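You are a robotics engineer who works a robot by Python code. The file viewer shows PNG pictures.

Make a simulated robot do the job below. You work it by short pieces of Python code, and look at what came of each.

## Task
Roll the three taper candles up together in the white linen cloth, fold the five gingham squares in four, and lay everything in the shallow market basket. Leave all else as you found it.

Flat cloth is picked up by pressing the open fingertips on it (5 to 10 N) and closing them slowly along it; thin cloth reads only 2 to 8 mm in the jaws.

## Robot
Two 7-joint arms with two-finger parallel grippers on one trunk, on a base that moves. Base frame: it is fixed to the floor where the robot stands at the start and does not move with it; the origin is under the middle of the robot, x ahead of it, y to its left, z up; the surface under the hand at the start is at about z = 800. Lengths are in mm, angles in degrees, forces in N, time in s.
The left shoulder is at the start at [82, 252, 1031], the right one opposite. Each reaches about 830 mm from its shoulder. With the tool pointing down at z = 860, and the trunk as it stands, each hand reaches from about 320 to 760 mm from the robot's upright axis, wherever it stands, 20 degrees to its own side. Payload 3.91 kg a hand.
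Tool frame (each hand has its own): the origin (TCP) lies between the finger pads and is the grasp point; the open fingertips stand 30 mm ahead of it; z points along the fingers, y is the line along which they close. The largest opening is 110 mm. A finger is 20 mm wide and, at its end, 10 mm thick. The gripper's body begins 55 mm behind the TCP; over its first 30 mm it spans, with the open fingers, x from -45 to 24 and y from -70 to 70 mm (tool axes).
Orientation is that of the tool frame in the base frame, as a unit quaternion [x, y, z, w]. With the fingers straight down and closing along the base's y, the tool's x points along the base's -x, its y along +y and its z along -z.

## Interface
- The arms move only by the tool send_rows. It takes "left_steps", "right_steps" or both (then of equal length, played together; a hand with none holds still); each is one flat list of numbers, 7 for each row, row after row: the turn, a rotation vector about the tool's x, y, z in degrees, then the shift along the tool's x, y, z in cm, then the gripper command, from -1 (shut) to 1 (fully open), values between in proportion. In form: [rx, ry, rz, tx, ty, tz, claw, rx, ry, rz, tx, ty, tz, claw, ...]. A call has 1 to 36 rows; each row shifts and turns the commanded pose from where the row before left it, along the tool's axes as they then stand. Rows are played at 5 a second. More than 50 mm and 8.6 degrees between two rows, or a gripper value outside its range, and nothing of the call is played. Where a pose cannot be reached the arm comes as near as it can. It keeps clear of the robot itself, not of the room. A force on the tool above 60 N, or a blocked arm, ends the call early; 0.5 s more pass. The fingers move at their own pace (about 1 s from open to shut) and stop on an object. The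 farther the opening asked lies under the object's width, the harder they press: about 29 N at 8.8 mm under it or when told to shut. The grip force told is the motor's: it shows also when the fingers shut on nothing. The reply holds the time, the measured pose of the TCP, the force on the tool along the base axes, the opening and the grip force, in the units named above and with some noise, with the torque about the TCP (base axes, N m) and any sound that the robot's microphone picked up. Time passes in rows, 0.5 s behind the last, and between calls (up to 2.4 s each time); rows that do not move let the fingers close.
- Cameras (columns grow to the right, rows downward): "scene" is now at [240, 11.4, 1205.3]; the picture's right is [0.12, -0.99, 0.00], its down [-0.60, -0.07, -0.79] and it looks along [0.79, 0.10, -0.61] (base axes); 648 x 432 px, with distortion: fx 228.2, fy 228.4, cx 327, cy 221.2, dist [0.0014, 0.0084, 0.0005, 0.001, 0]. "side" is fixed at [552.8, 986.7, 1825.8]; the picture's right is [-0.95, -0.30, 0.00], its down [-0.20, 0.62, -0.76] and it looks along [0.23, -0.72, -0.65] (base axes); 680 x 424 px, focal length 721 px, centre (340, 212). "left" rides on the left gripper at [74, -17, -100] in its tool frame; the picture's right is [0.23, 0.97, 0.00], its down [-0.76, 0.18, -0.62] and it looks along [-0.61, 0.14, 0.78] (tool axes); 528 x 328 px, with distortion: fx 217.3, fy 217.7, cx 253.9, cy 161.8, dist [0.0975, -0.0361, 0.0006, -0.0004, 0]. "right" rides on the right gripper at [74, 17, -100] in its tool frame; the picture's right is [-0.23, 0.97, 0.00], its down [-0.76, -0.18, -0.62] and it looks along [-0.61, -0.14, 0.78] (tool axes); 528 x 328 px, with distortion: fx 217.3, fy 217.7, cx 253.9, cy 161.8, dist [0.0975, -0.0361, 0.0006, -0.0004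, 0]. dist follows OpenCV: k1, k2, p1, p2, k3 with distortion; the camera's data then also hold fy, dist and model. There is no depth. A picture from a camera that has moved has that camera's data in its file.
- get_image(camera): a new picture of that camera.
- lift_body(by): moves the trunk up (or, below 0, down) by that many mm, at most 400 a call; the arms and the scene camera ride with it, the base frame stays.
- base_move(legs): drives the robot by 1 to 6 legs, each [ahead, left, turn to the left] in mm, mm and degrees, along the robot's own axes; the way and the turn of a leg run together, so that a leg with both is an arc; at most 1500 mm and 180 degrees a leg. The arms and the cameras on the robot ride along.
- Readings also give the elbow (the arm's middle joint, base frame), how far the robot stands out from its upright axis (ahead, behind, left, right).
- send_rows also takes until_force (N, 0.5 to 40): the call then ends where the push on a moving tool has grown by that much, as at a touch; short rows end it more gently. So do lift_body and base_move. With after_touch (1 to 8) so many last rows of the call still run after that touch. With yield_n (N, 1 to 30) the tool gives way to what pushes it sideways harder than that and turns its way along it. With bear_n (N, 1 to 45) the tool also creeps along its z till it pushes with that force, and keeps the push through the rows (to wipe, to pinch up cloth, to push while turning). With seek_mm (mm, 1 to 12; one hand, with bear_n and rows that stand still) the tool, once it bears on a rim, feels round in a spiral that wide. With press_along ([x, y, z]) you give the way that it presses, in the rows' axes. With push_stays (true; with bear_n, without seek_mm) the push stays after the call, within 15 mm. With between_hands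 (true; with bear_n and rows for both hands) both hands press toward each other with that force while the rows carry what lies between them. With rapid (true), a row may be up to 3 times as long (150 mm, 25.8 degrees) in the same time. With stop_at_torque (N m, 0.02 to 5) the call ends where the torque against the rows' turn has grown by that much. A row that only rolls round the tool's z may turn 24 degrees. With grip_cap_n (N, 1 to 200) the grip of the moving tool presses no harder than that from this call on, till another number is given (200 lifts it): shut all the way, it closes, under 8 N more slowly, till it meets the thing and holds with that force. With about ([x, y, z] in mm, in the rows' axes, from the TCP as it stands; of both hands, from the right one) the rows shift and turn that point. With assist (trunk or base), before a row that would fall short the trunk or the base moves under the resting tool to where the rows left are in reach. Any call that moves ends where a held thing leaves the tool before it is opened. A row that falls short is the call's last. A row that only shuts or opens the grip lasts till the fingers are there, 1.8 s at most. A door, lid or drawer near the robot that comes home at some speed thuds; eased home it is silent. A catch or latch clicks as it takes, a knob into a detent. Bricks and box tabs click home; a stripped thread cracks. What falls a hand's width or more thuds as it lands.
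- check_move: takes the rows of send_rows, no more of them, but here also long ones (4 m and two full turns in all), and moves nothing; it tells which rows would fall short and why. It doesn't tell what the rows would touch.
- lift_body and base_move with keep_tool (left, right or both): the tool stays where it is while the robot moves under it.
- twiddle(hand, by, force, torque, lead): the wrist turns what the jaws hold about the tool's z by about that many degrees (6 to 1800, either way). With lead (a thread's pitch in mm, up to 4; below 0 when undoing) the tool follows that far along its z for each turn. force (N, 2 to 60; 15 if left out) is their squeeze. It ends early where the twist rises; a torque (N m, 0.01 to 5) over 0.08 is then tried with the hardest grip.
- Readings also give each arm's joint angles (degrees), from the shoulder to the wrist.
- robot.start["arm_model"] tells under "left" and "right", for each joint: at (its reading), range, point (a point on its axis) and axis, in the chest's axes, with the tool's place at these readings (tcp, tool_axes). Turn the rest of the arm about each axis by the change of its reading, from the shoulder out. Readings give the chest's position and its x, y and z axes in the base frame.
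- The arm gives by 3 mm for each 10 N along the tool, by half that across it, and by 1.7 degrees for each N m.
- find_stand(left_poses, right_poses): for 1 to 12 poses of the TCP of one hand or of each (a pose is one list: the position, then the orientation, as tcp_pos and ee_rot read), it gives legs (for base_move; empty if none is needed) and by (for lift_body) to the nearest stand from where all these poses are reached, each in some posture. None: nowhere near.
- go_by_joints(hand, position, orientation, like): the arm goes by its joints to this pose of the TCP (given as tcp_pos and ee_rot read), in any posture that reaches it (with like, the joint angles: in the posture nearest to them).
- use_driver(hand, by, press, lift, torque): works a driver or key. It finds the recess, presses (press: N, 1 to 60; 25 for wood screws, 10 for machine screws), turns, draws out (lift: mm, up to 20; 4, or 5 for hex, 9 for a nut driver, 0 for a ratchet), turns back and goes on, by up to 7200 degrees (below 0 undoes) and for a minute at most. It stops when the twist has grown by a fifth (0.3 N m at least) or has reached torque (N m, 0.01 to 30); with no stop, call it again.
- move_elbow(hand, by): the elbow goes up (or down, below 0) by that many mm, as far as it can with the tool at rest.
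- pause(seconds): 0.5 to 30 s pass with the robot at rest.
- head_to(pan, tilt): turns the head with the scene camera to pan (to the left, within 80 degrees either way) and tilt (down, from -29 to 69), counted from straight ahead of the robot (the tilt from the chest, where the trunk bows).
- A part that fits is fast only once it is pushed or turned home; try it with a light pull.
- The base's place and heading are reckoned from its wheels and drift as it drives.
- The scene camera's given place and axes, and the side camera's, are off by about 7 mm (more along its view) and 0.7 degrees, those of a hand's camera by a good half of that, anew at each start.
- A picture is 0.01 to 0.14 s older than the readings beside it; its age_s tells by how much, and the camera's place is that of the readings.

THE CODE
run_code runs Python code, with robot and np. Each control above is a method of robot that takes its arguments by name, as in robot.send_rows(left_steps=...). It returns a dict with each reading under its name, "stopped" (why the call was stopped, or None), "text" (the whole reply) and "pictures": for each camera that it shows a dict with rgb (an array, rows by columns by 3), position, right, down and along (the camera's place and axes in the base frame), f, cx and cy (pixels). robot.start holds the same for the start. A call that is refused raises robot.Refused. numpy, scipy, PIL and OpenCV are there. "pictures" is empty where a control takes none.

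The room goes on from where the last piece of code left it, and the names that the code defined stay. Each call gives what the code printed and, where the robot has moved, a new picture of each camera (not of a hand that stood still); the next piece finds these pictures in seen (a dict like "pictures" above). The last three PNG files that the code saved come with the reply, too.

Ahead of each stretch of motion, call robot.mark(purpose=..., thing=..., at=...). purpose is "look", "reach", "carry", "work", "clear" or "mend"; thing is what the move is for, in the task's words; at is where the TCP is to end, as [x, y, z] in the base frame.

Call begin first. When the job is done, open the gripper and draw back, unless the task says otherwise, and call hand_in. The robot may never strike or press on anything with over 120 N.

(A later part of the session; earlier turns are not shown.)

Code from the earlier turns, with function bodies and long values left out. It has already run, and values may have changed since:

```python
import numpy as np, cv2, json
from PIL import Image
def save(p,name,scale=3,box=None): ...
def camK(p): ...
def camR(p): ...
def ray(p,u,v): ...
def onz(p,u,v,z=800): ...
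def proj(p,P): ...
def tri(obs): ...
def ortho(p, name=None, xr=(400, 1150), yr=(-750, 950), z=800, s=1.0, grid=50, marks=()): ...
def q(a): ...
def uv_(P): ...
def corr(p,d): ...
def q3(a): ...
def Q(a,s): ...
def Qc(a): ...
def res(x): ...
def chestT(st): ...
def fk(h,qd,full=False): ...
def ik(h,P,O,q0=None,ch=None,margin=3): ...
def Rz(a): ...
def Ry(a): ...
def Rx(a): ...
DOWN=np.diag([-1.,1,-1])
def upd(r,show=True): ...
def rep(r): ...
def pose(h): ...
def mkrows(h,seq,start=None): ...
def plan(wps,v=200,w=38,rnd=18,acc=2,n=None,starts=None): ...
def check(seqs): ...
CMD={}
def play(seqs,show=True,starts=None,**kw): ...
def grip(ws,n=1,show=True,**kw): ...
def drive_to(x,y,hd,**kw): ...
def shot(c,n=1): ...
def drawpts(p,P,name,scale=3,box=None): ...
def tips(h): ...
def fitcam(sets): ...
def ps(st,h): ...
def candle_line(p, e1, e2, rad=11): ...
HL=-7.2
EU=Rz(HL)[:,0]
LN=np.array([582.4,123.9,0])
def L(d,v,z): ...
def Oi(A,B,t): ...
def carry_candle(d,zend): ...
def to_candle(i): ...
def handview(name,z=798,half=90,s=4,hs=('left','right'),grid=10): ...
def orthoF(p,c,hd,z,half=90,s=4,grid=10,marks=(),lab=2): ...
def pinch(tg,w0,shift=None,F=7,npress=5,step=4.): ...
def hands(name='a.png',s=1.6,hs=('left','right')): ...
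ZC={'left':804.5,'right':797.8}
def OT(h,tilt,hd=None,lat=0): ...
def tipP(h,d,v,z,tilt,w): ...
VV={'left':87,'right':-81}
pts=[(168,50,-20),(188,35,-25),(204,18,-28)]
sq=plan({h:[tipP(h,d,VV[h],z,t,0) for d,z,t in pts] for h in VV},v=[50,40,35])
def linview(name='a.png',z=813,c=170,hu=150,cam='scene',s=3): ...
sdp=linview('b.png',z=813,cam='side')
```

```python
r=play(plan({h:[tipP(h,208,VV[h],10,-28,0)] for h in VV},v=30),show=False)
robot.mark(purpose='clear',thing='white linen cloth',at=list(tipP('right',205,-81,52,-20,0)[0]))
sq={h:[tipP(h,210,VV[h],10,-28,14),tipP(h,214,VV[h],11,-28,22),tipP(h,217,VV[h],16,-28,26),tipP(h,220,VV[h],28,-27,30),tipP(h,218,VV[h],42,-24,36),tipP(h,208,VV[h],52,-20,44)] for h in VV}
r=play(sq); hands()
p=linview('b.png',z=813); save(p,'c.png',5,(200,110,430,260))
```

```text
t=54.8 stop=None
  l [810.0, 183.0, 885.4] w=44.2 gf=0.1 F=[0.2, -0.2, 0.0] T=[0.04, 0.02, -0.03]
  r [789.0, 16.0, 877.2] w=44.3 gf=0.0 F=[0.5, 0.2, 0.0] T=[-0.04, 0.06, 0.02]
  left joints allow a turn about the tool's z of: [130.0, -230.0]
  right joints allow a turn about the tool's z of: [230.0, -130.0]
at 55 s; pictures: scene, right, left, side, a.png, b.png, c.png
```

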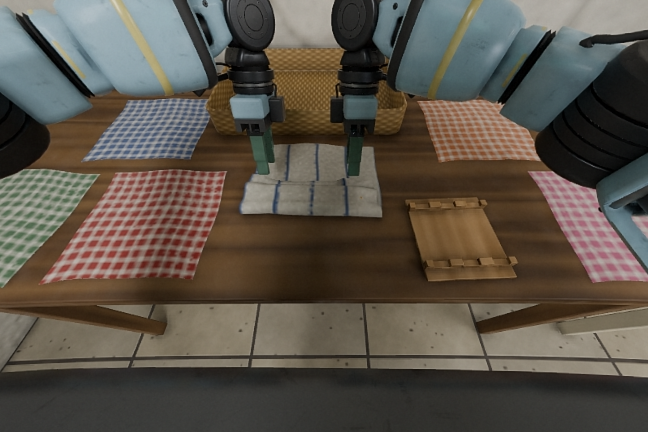

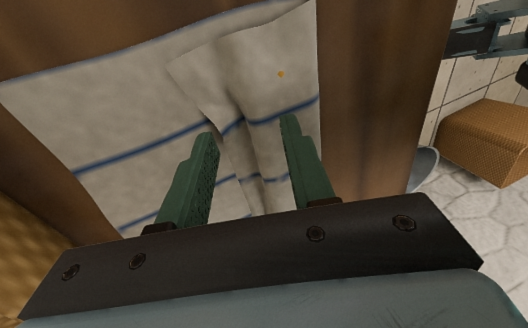

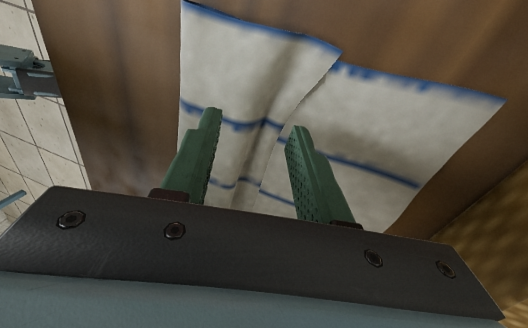

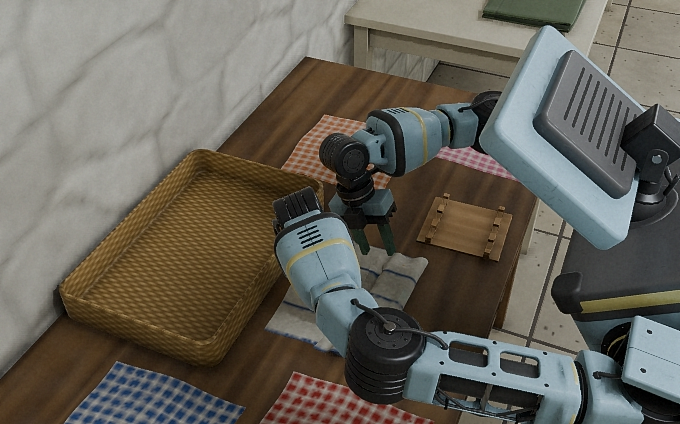

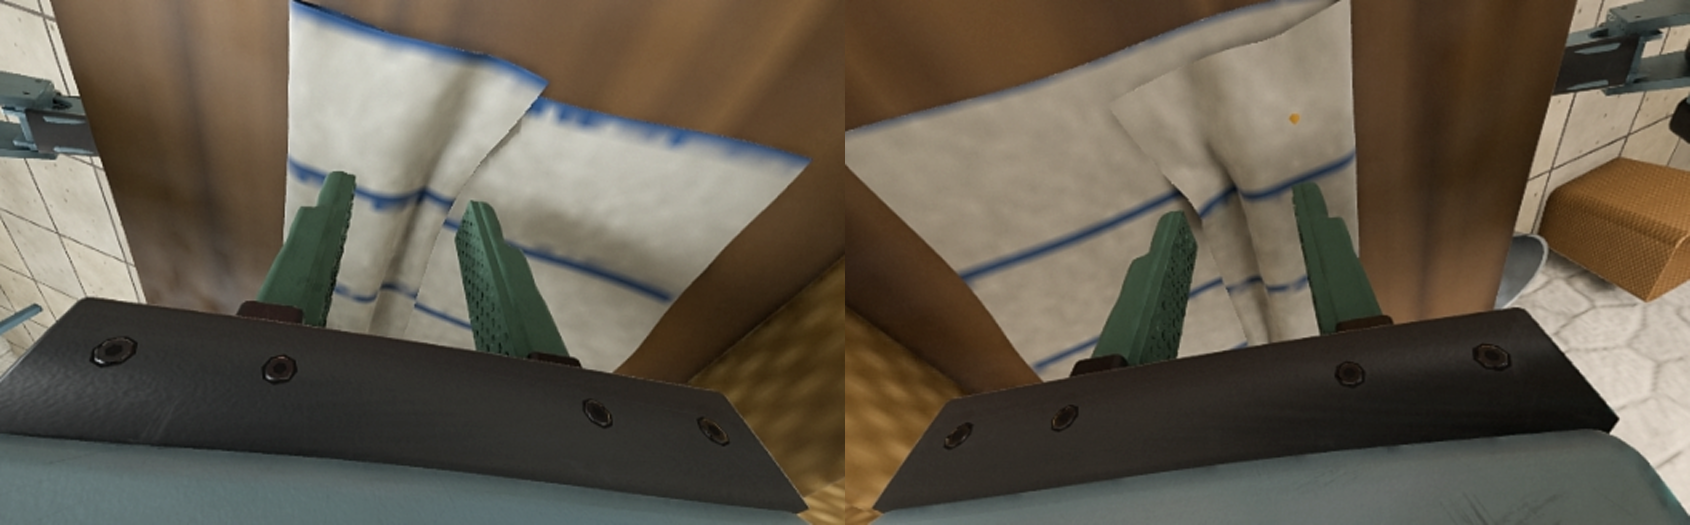

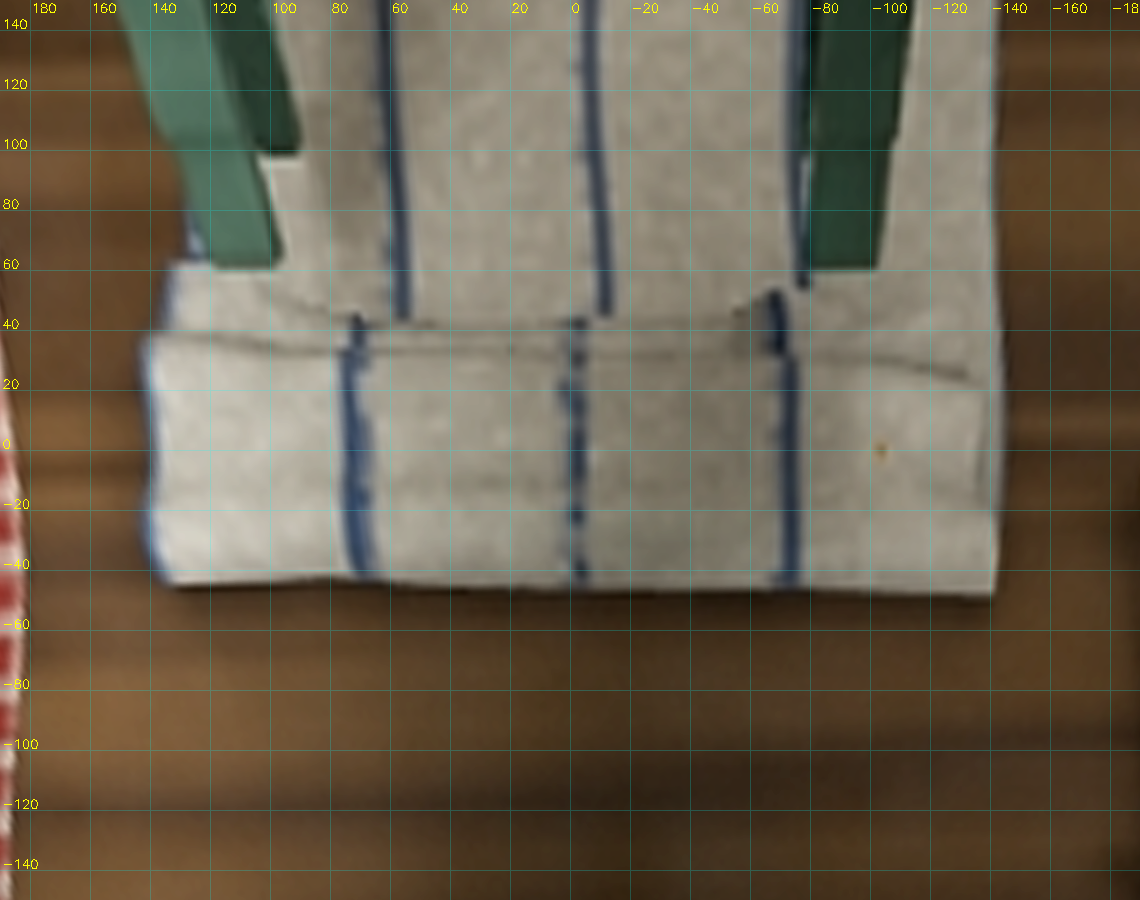

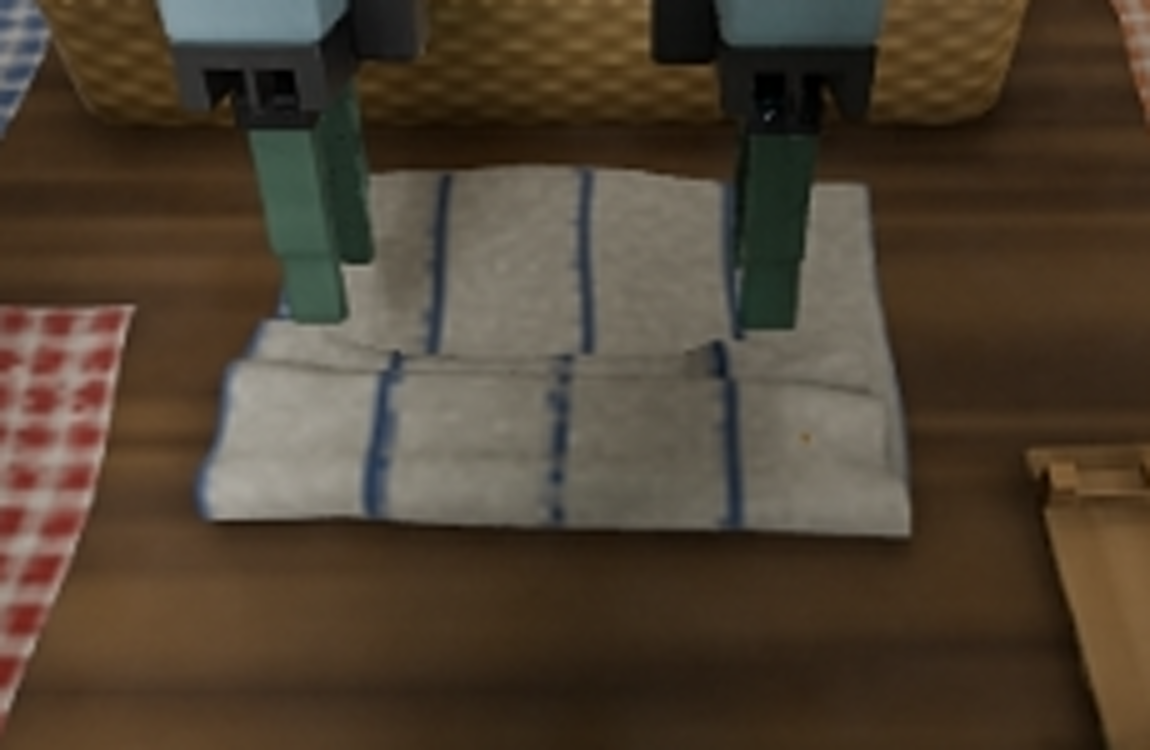

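```python
VV={'left':74,'right':-64}
robot.mark(purpose='reach',thing='candles in the linen cloth',at=list(tipP('right',137,-64,24,0,8)[0]))
sq=plan({h:[tipP(h,150,VV[h],46,-4,14),tipP(h,137,VV[h],36,0,8),tipP(h,137,VV[h],25,0,8)] for h in VV},v=[120,70,40]); print(check(sq))
r=play(sq)
robot.mark(purpose='work',thing='candles in the linen cloth',at=list(tipP('right',177,-64,24,0,8)[0]))
def stroke(dist,F=3,npress=4,step=6.,w=8):
    n=int(round(dist/step)); seqs={}
    for h in('left','right'):
        P,O=pose(h); seqs[h]=[(P,O,w)]*npress+[(P+EU*dist*(i+1)/n,O,w) for i in range(n)]
    return play(seqs,bear_n=F)
r=stroke(42)
hands(); p=linview('b.png',z=813,c=200); save(p,'c.png',5,(200,110,430,260))
```

```text
every row is in reach
t=56.6 stop=None
  l [727.6, 180.5, 859.3] w=9.3 gf=0.1 F=[-0.2, 0.0, -0.1] T=[0.0, -0.03, 0.0]
  r [710.7, 44.0, 852.2] w=8.3 gf=0.1 F=[0.2, 0.2, 0.0] T=[-0.04, 0.03, 0.0]
  left joints allow a turn about the tool's z of: [150.0, -190.0]
  right joints allow a turn about the tool's z of: [180.0, -160.0]
t=59.2 stop=None
  l [769.1, 174.7, 857.8] w=7.8 gf=0.0 F=[-0.8, 0.0, 2.2] T=[0.03, -0.03, 0.0]
  r [752.0, 38.1, 849.0] w=8.3 gf=0.0 F=[-0.6, 0.2, 2.1] T=[-0.02, 0.0, -0.01]
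  left joints allow a turn about the tool's z of: [150.0, -190.0]
  right joints allow a turn about the tool's z of: [190.0, -150.0]
at 59 s; pictures: scene, right, left, side, a.png, b.png, c.png
```

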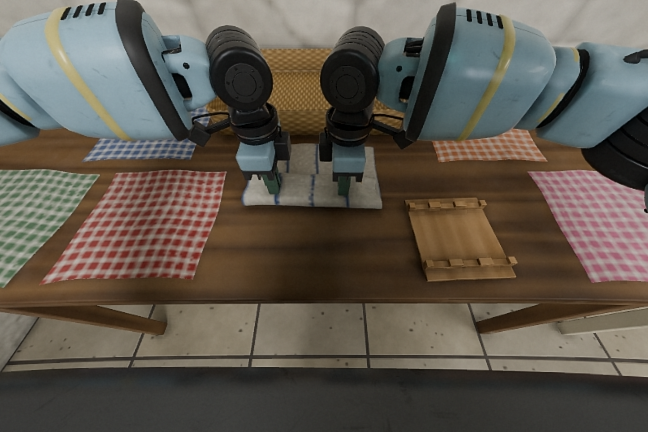

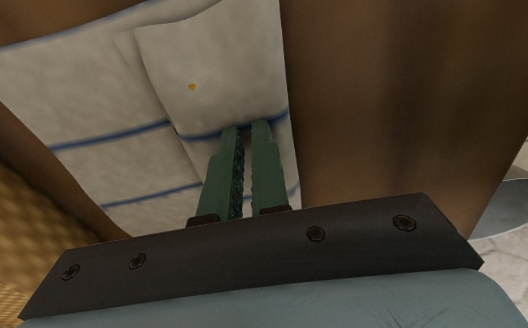

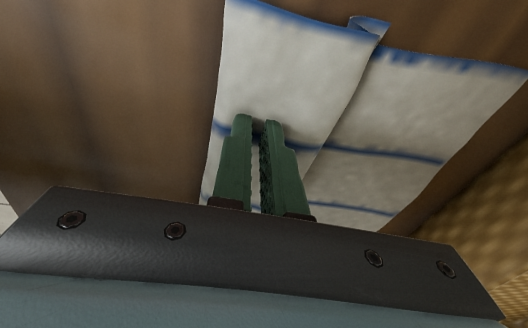

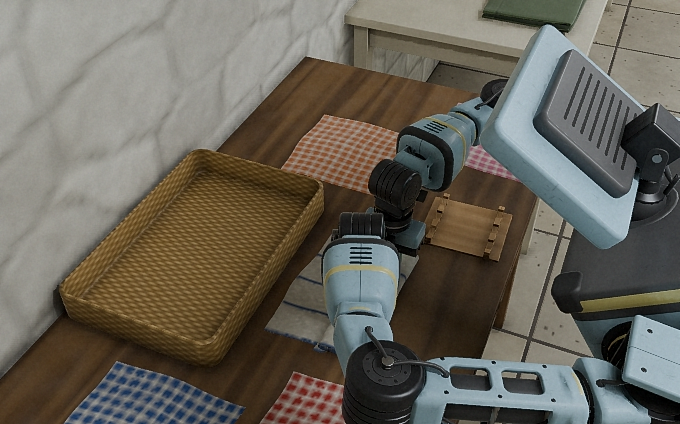

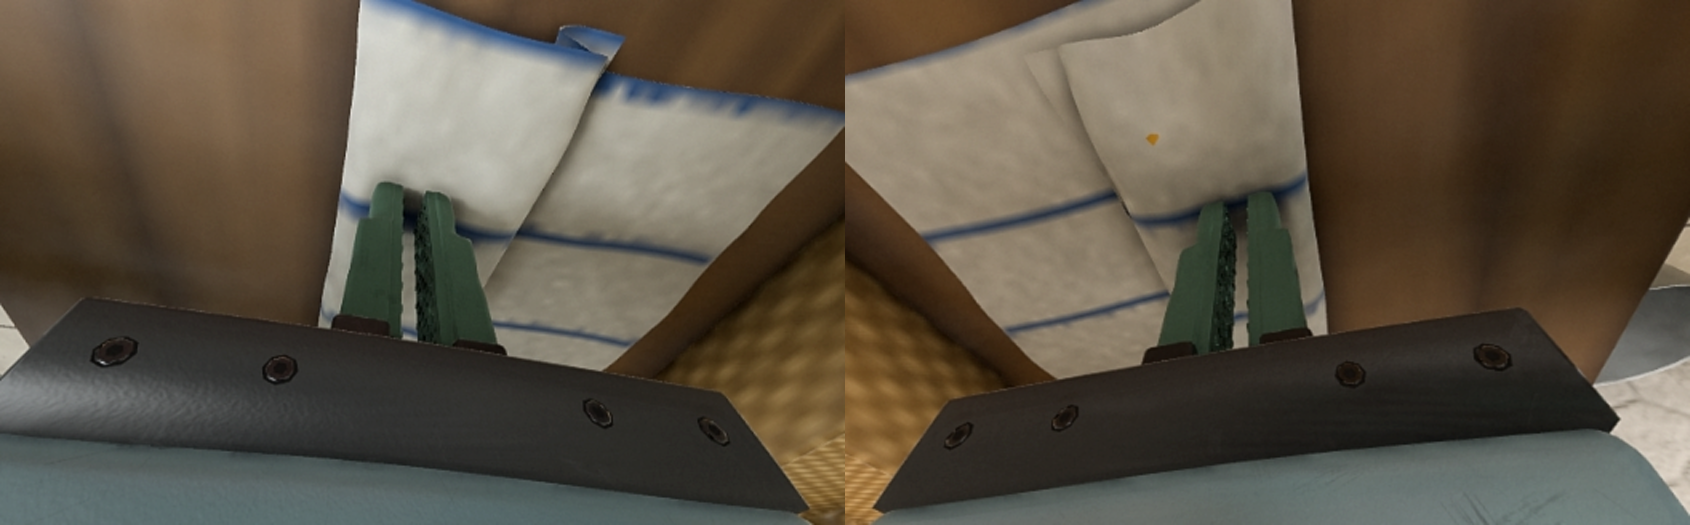

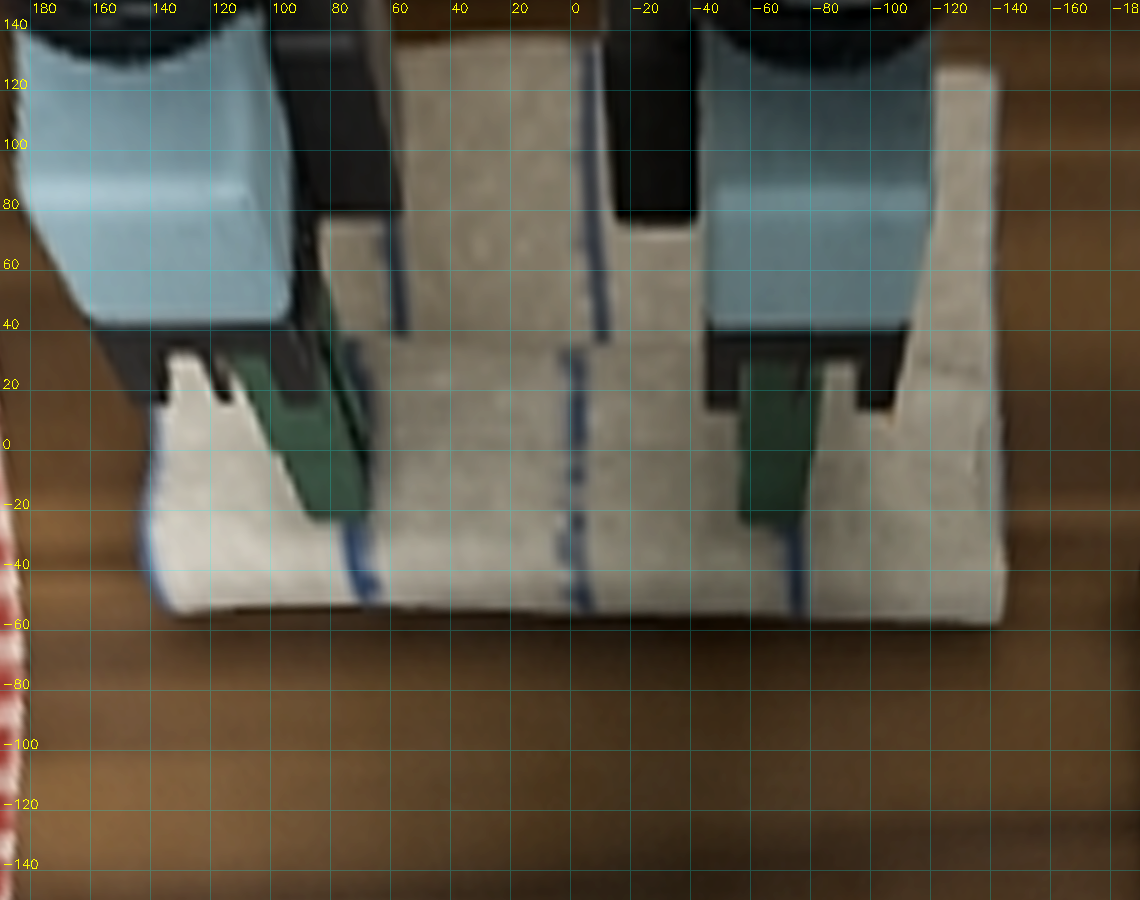

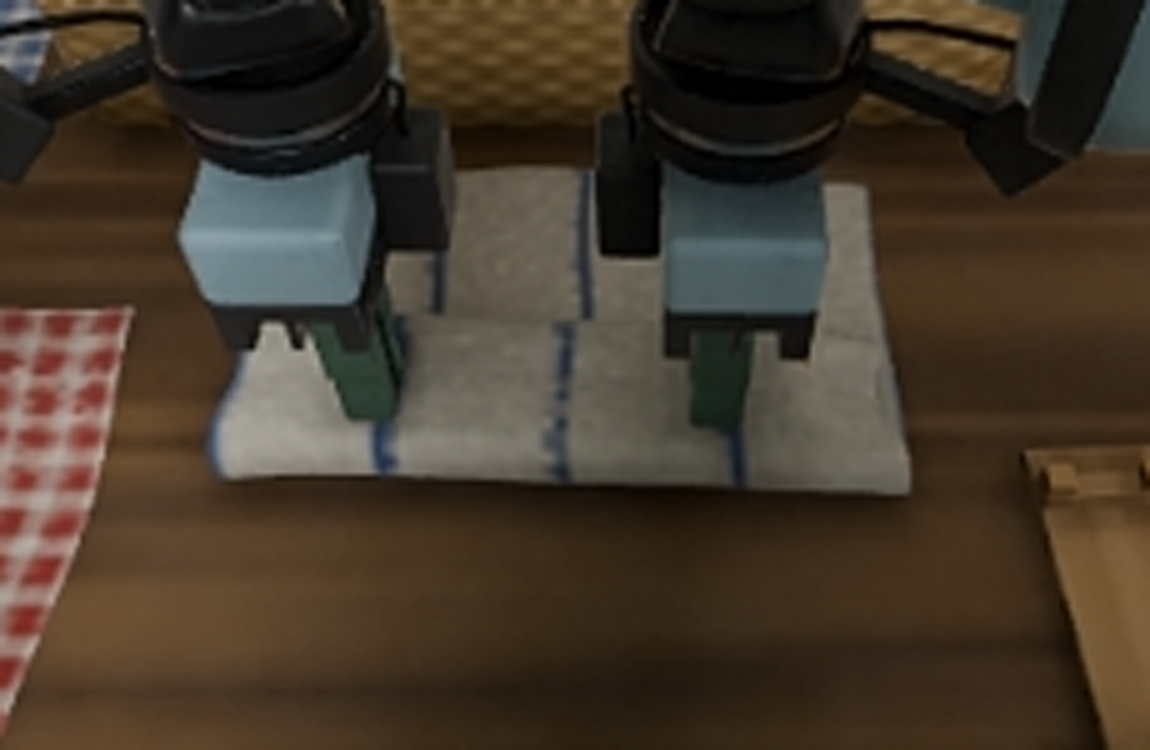

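```python
robot.mark(purpose='work',thing='candles in the linen cloth',at=list(tipP('right',243,-64,24,0,8)[0]))
r=stroke(64,npress=1,step=7)
hands(); p=linview('b.png',z=813,c=230); save(shot('side',2),'c.png',5,(250,200,450,360))
```

```text
t=61.7 stop=None
  l [832.6, 166.7, 858.8] w=7.8 gf=0.1 F=[-0.3, -0.2, 1.6] T=[0.05, 0.03, -0.01]
  r [815.5, 30.3, 849.7] w=8.3 gf=0.3 F=[-0.5, -0.2, 2.9] T=[-0.01, 0.01, 0.0]
  left joints allow a turn about the tool's z of: [130.0, -210.0]
  right joints allow a turn about the tool's z of: [200.0, -140.0]
at 62 s; pictures: scene, right, left, side, a.png, b.png, c.png
```

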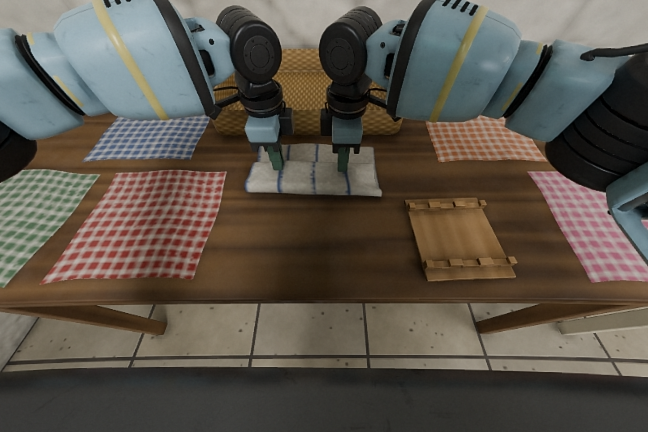

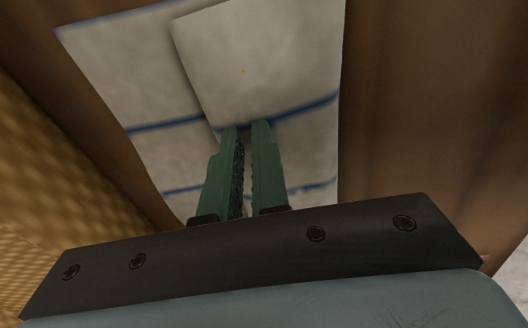

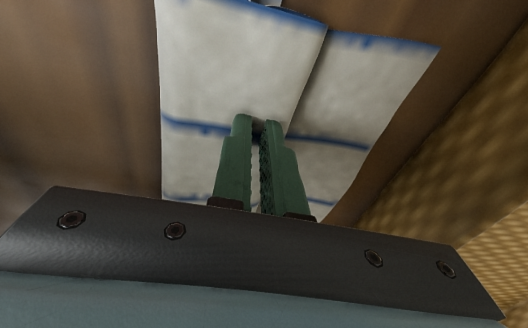

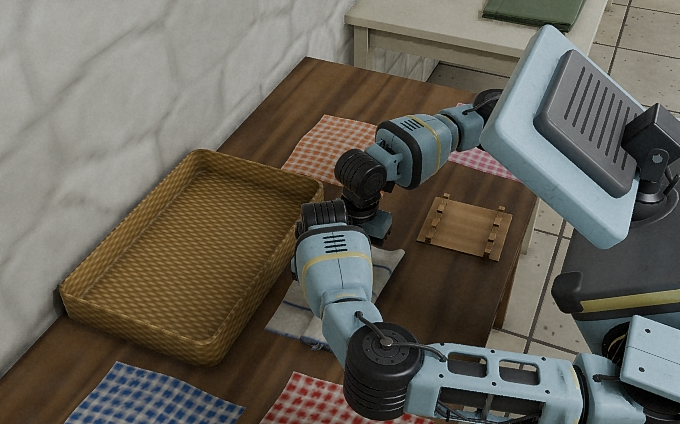

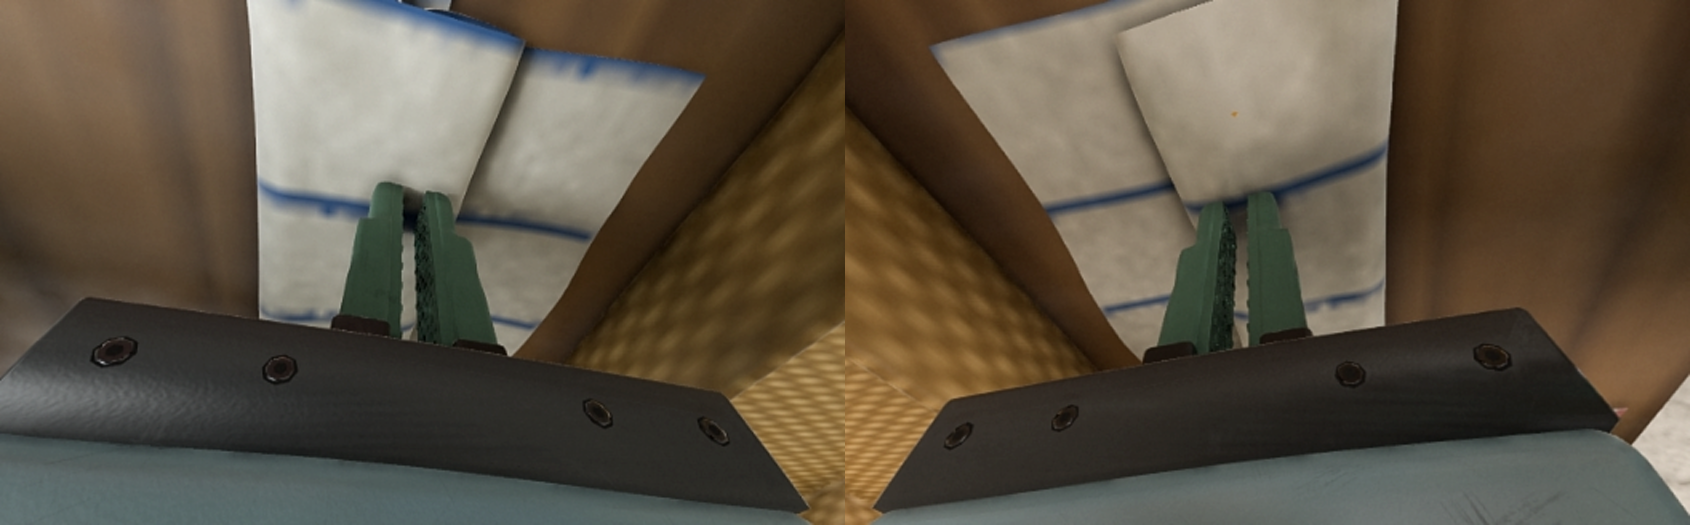

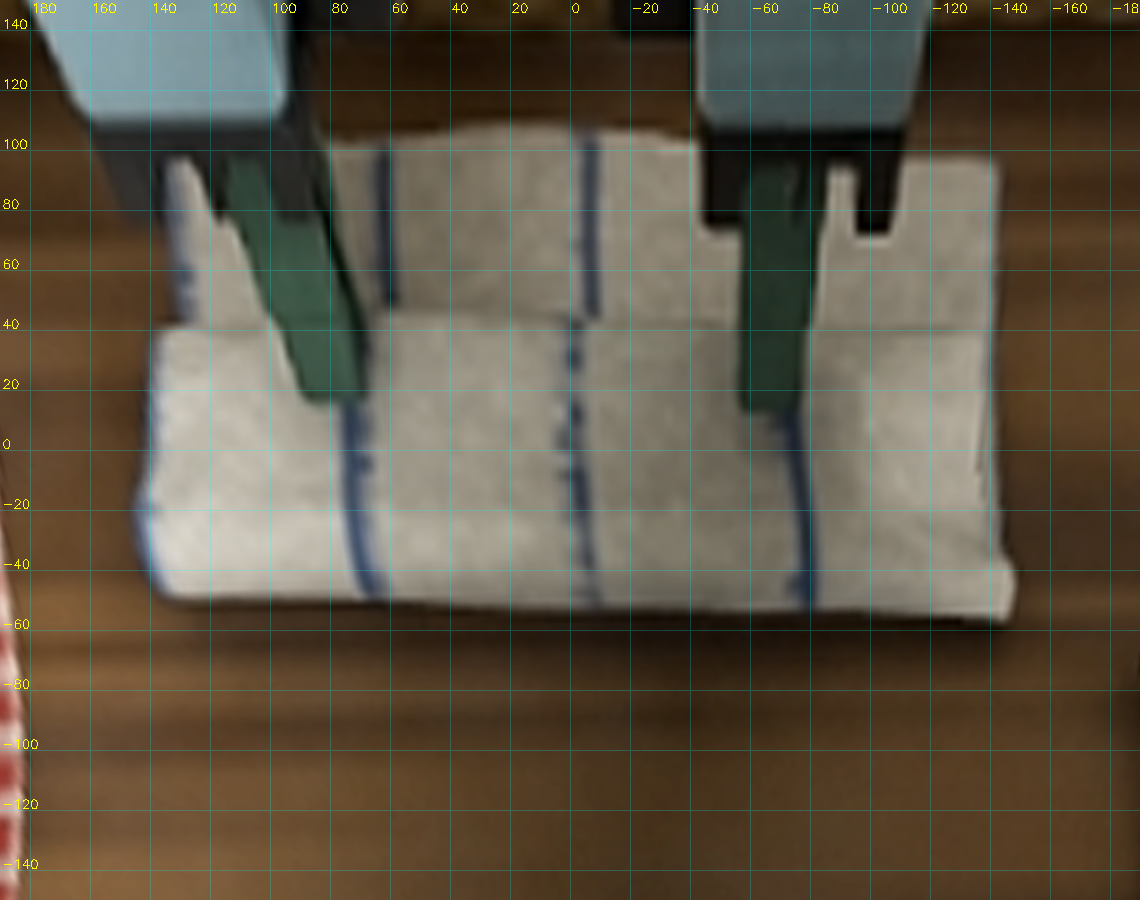

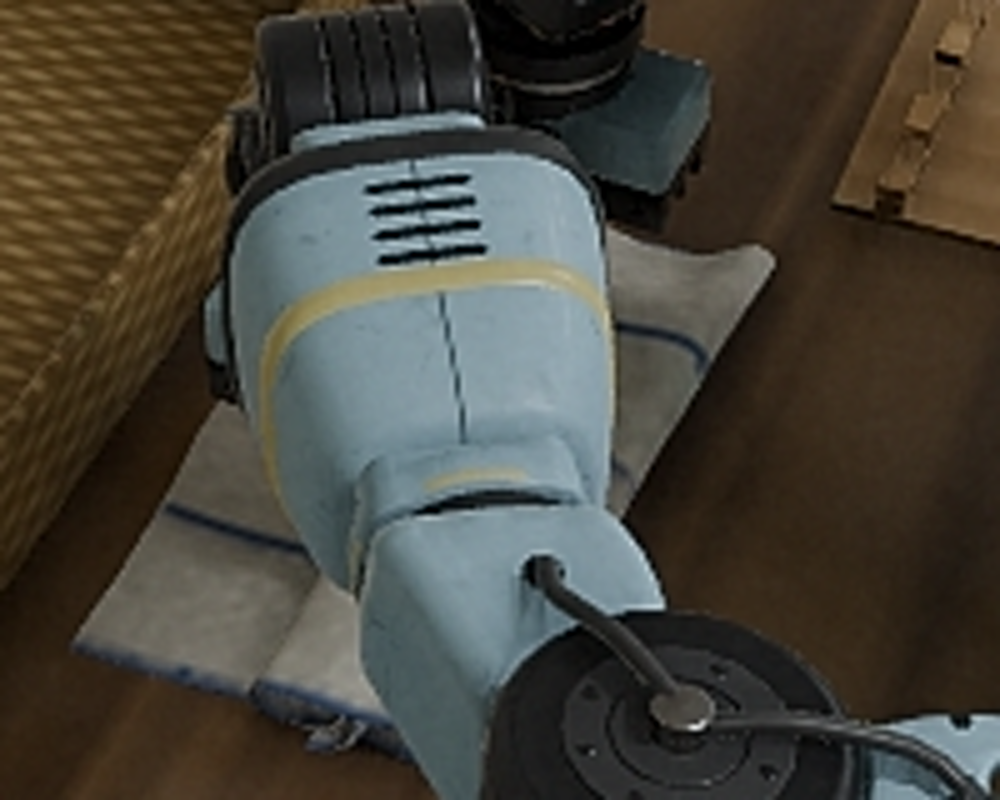

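```python
def restroke(d0,dist):
    dn={h:(pose(h)[0]-LN)@EU for h in VV}
    robot.mark(purpose='reach',thing='candles in the linen cloth',at=list(tipP('right',d0,-64,24,0,8)[0]))
    sq=plan({h:[tipP(h,dn[h]-2,VV[h],38,0,8),tipP(h,d0+8,VV[h],40,0,8),tipP(h,d0,VV[h],33,0,8),tipP(h,d0,VV[h],25.5,0,8)] for h in VV},v=[70,110,60,40])
    play(sq,show=False)
    robot.mark(purpose='work',thing='candles in the linen cloth',at=list(tipP('right',d0+dist,-64,24,0,8)[0]))
    return stroke(dist,npress=3,step=8)
r=restroke(192,108)
hands(); p=linview('b.png',z=813,c=270); save(shot('side',2),'c.png',5,(250,200,450,360))
print(check({h:[tipP(h,d,VV[h],25,0,8) for d in (320,340,350,360,375)] for h in VV}))
```

```text
t=67.8 stop=None
  l [889.7, 159.5, 858.7] w=7.8 gf=0.0 F=[-0.2, -0.8, 3.2] T=[0.02, 0.0, 0.0]
  r [871.8, 21.9, 849.8] w=7.7 gf=0.0 F=[0.7, -0.2, 4.6] T=[-0.09, 0.04, 0.01]
  left joints allow a turn about the tool's z of: [120.0, -220.0]
  right joints allow a turn about the tool's z of: [210.0, -130.0]
left hand would fall short: row 5 (row 5: the arm is stretched; short by 12.0 mm and 0.0 degrees; the last pose is in reach with the trunk moved by -100.0 mm; with assist the robot looks for a place from which the rows are in reach)
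right hand would fall short: row 3, 4, 5 (row 3: the arm is stretched; short by 9.0 mm and 0.0 degrees; no clear posture reaches the last pose from here; it does with the base 100.0 mm ahead and 0.0 to the left; it does with the tool turned by [-4.0, -30.0, 0.0] degrees about the base axes; with assist the robot looks for a place from which the rows are in reach)
at 68 s; pictures: scene, right, left, side, a.png, b.png, c.png
```

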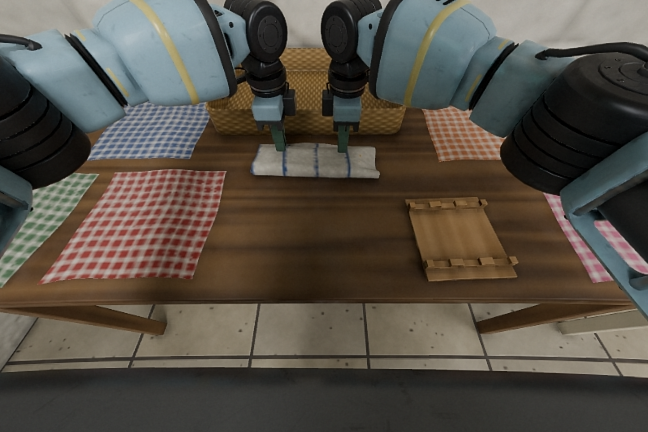

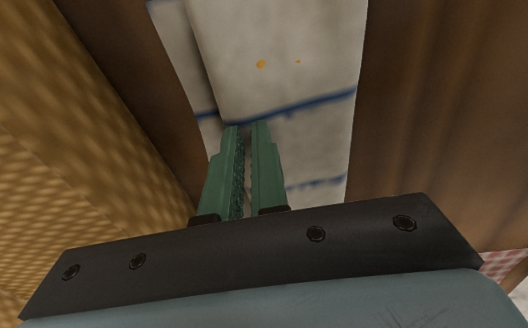

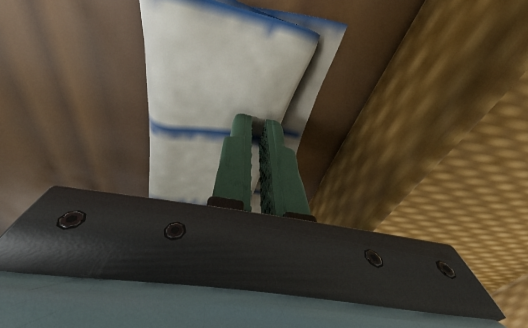

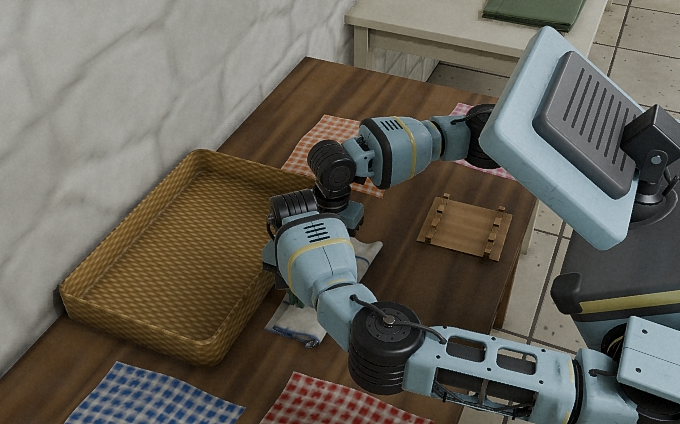

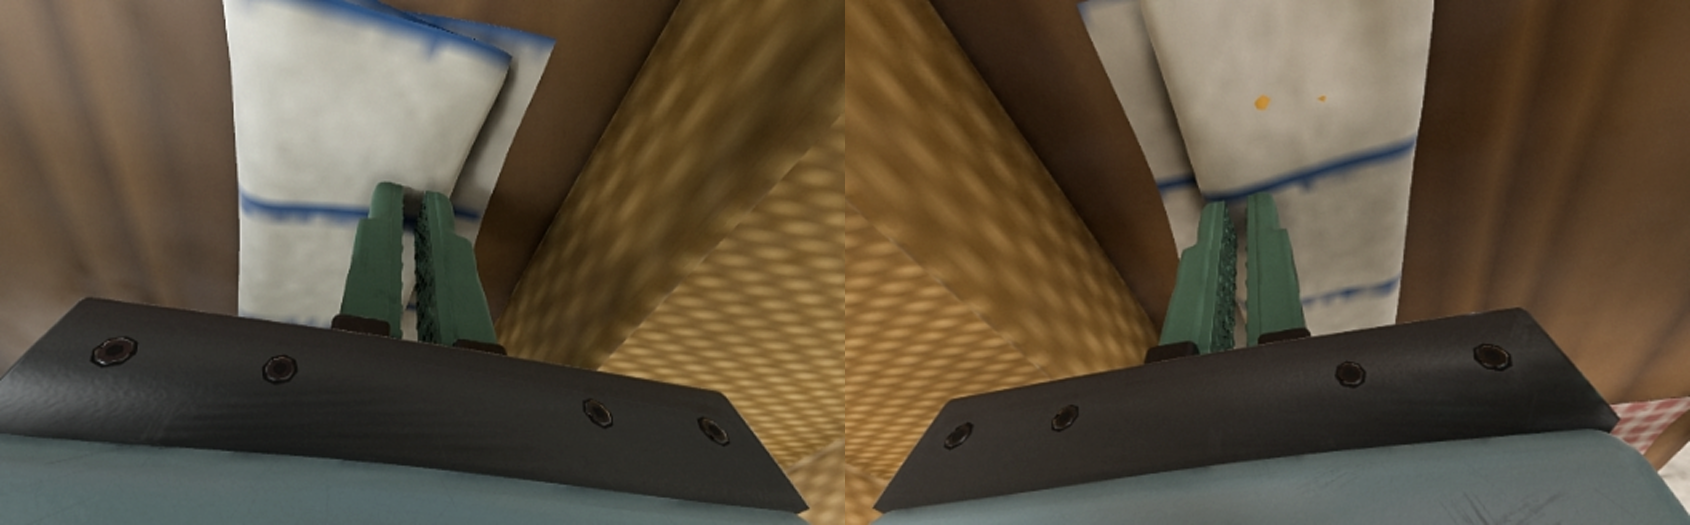

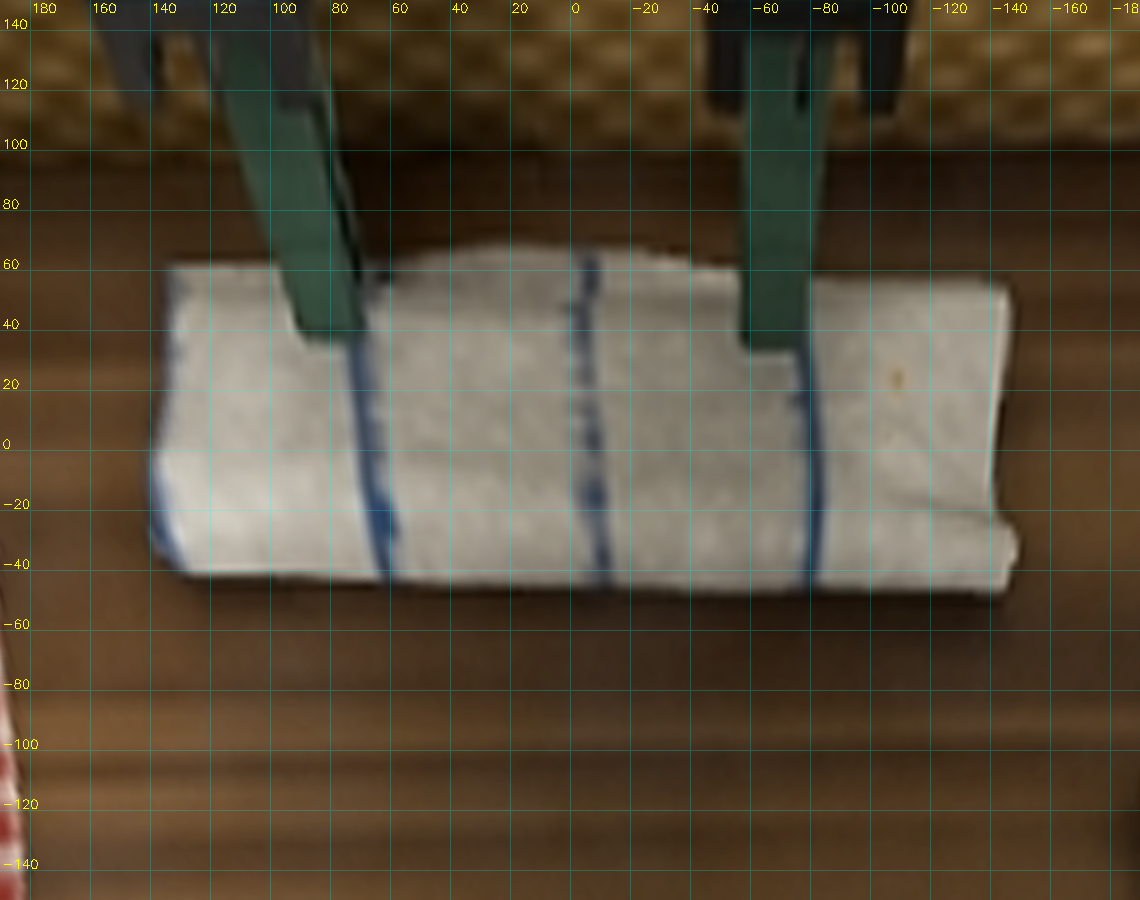

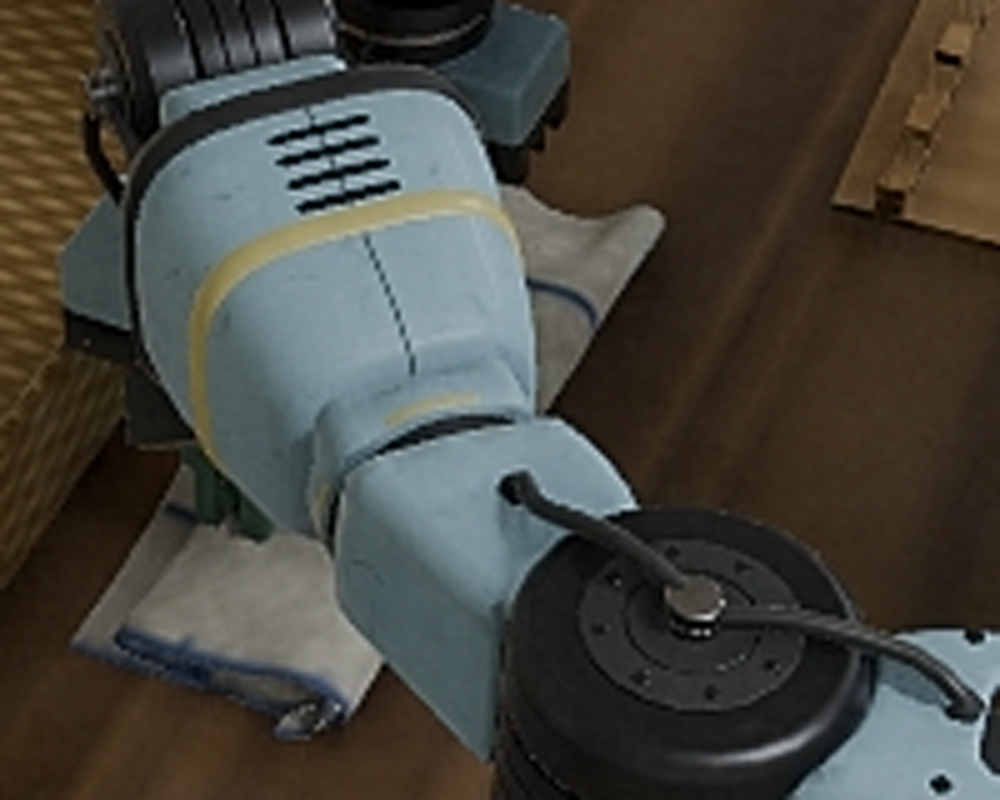

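```python
dn={h:(pose(h)[0]-LN)@EU for h in VV}; d0=243
robot.mark(purpose='reach',thing='candles in the linen cloth',at=list(tipP('right',d0,-64,24,0,8)[0]))
sq=plan({h:[tipP(h,dn[h]-2,VV[h],39,0,8),tipP(h,d0+8,VV[h],41,0,8),tipP(h,d0,VV[h],34,0,8),tipP(h,d0,VV[h],26,0,8)] for h in VV},v=[70,110,60,40])
play(sq,show=False)
seqs={}
for h in VV:
    s=[tipP(h,d0,VV[h],26,0,8)]*3
    for i in range(13):
        d=d0+(i+1)*8.2; t=np.clip((d-305)/45,0,1)*7
        s.append(tipP(h,d,VV[h],26+t*0.15,t,8))
    seqs[h]=s
print(check(seqs))
robot.mark(purpose='work',thing='candles in the linen cloth',at=list(seqs['right'][-1][0]))
r=play(seqs,bear_n=3,starts={h:CMD[h] for h in VV})
hands(); p=linview('b.png',z=813,c=300); save(shot('side',2),'c.png',5,(230,200,430,360))
```

```text
every row is in reach
t=73.3 stop=None
  l [934.4, 154.4, 859.5] w=7.8 gf=0.0 F=[-0.5, -1.0, 2.8] T=[0.03, -0.01, 0.01]
  r [917.2, 17.4, 852.3] w=7.7 gf=0.0 F=[0.3, -0.4, 2.9] T=[-0.02, 0.03, 0.0]
  left joints allow a turn about the tool's z of: [120.0, -220.0]
  right joints allow a turn about the tool's z of: [220.0, -120.0]
at 73 s; pictures: scene, right, left, side, a.png, b.png, c.png
```

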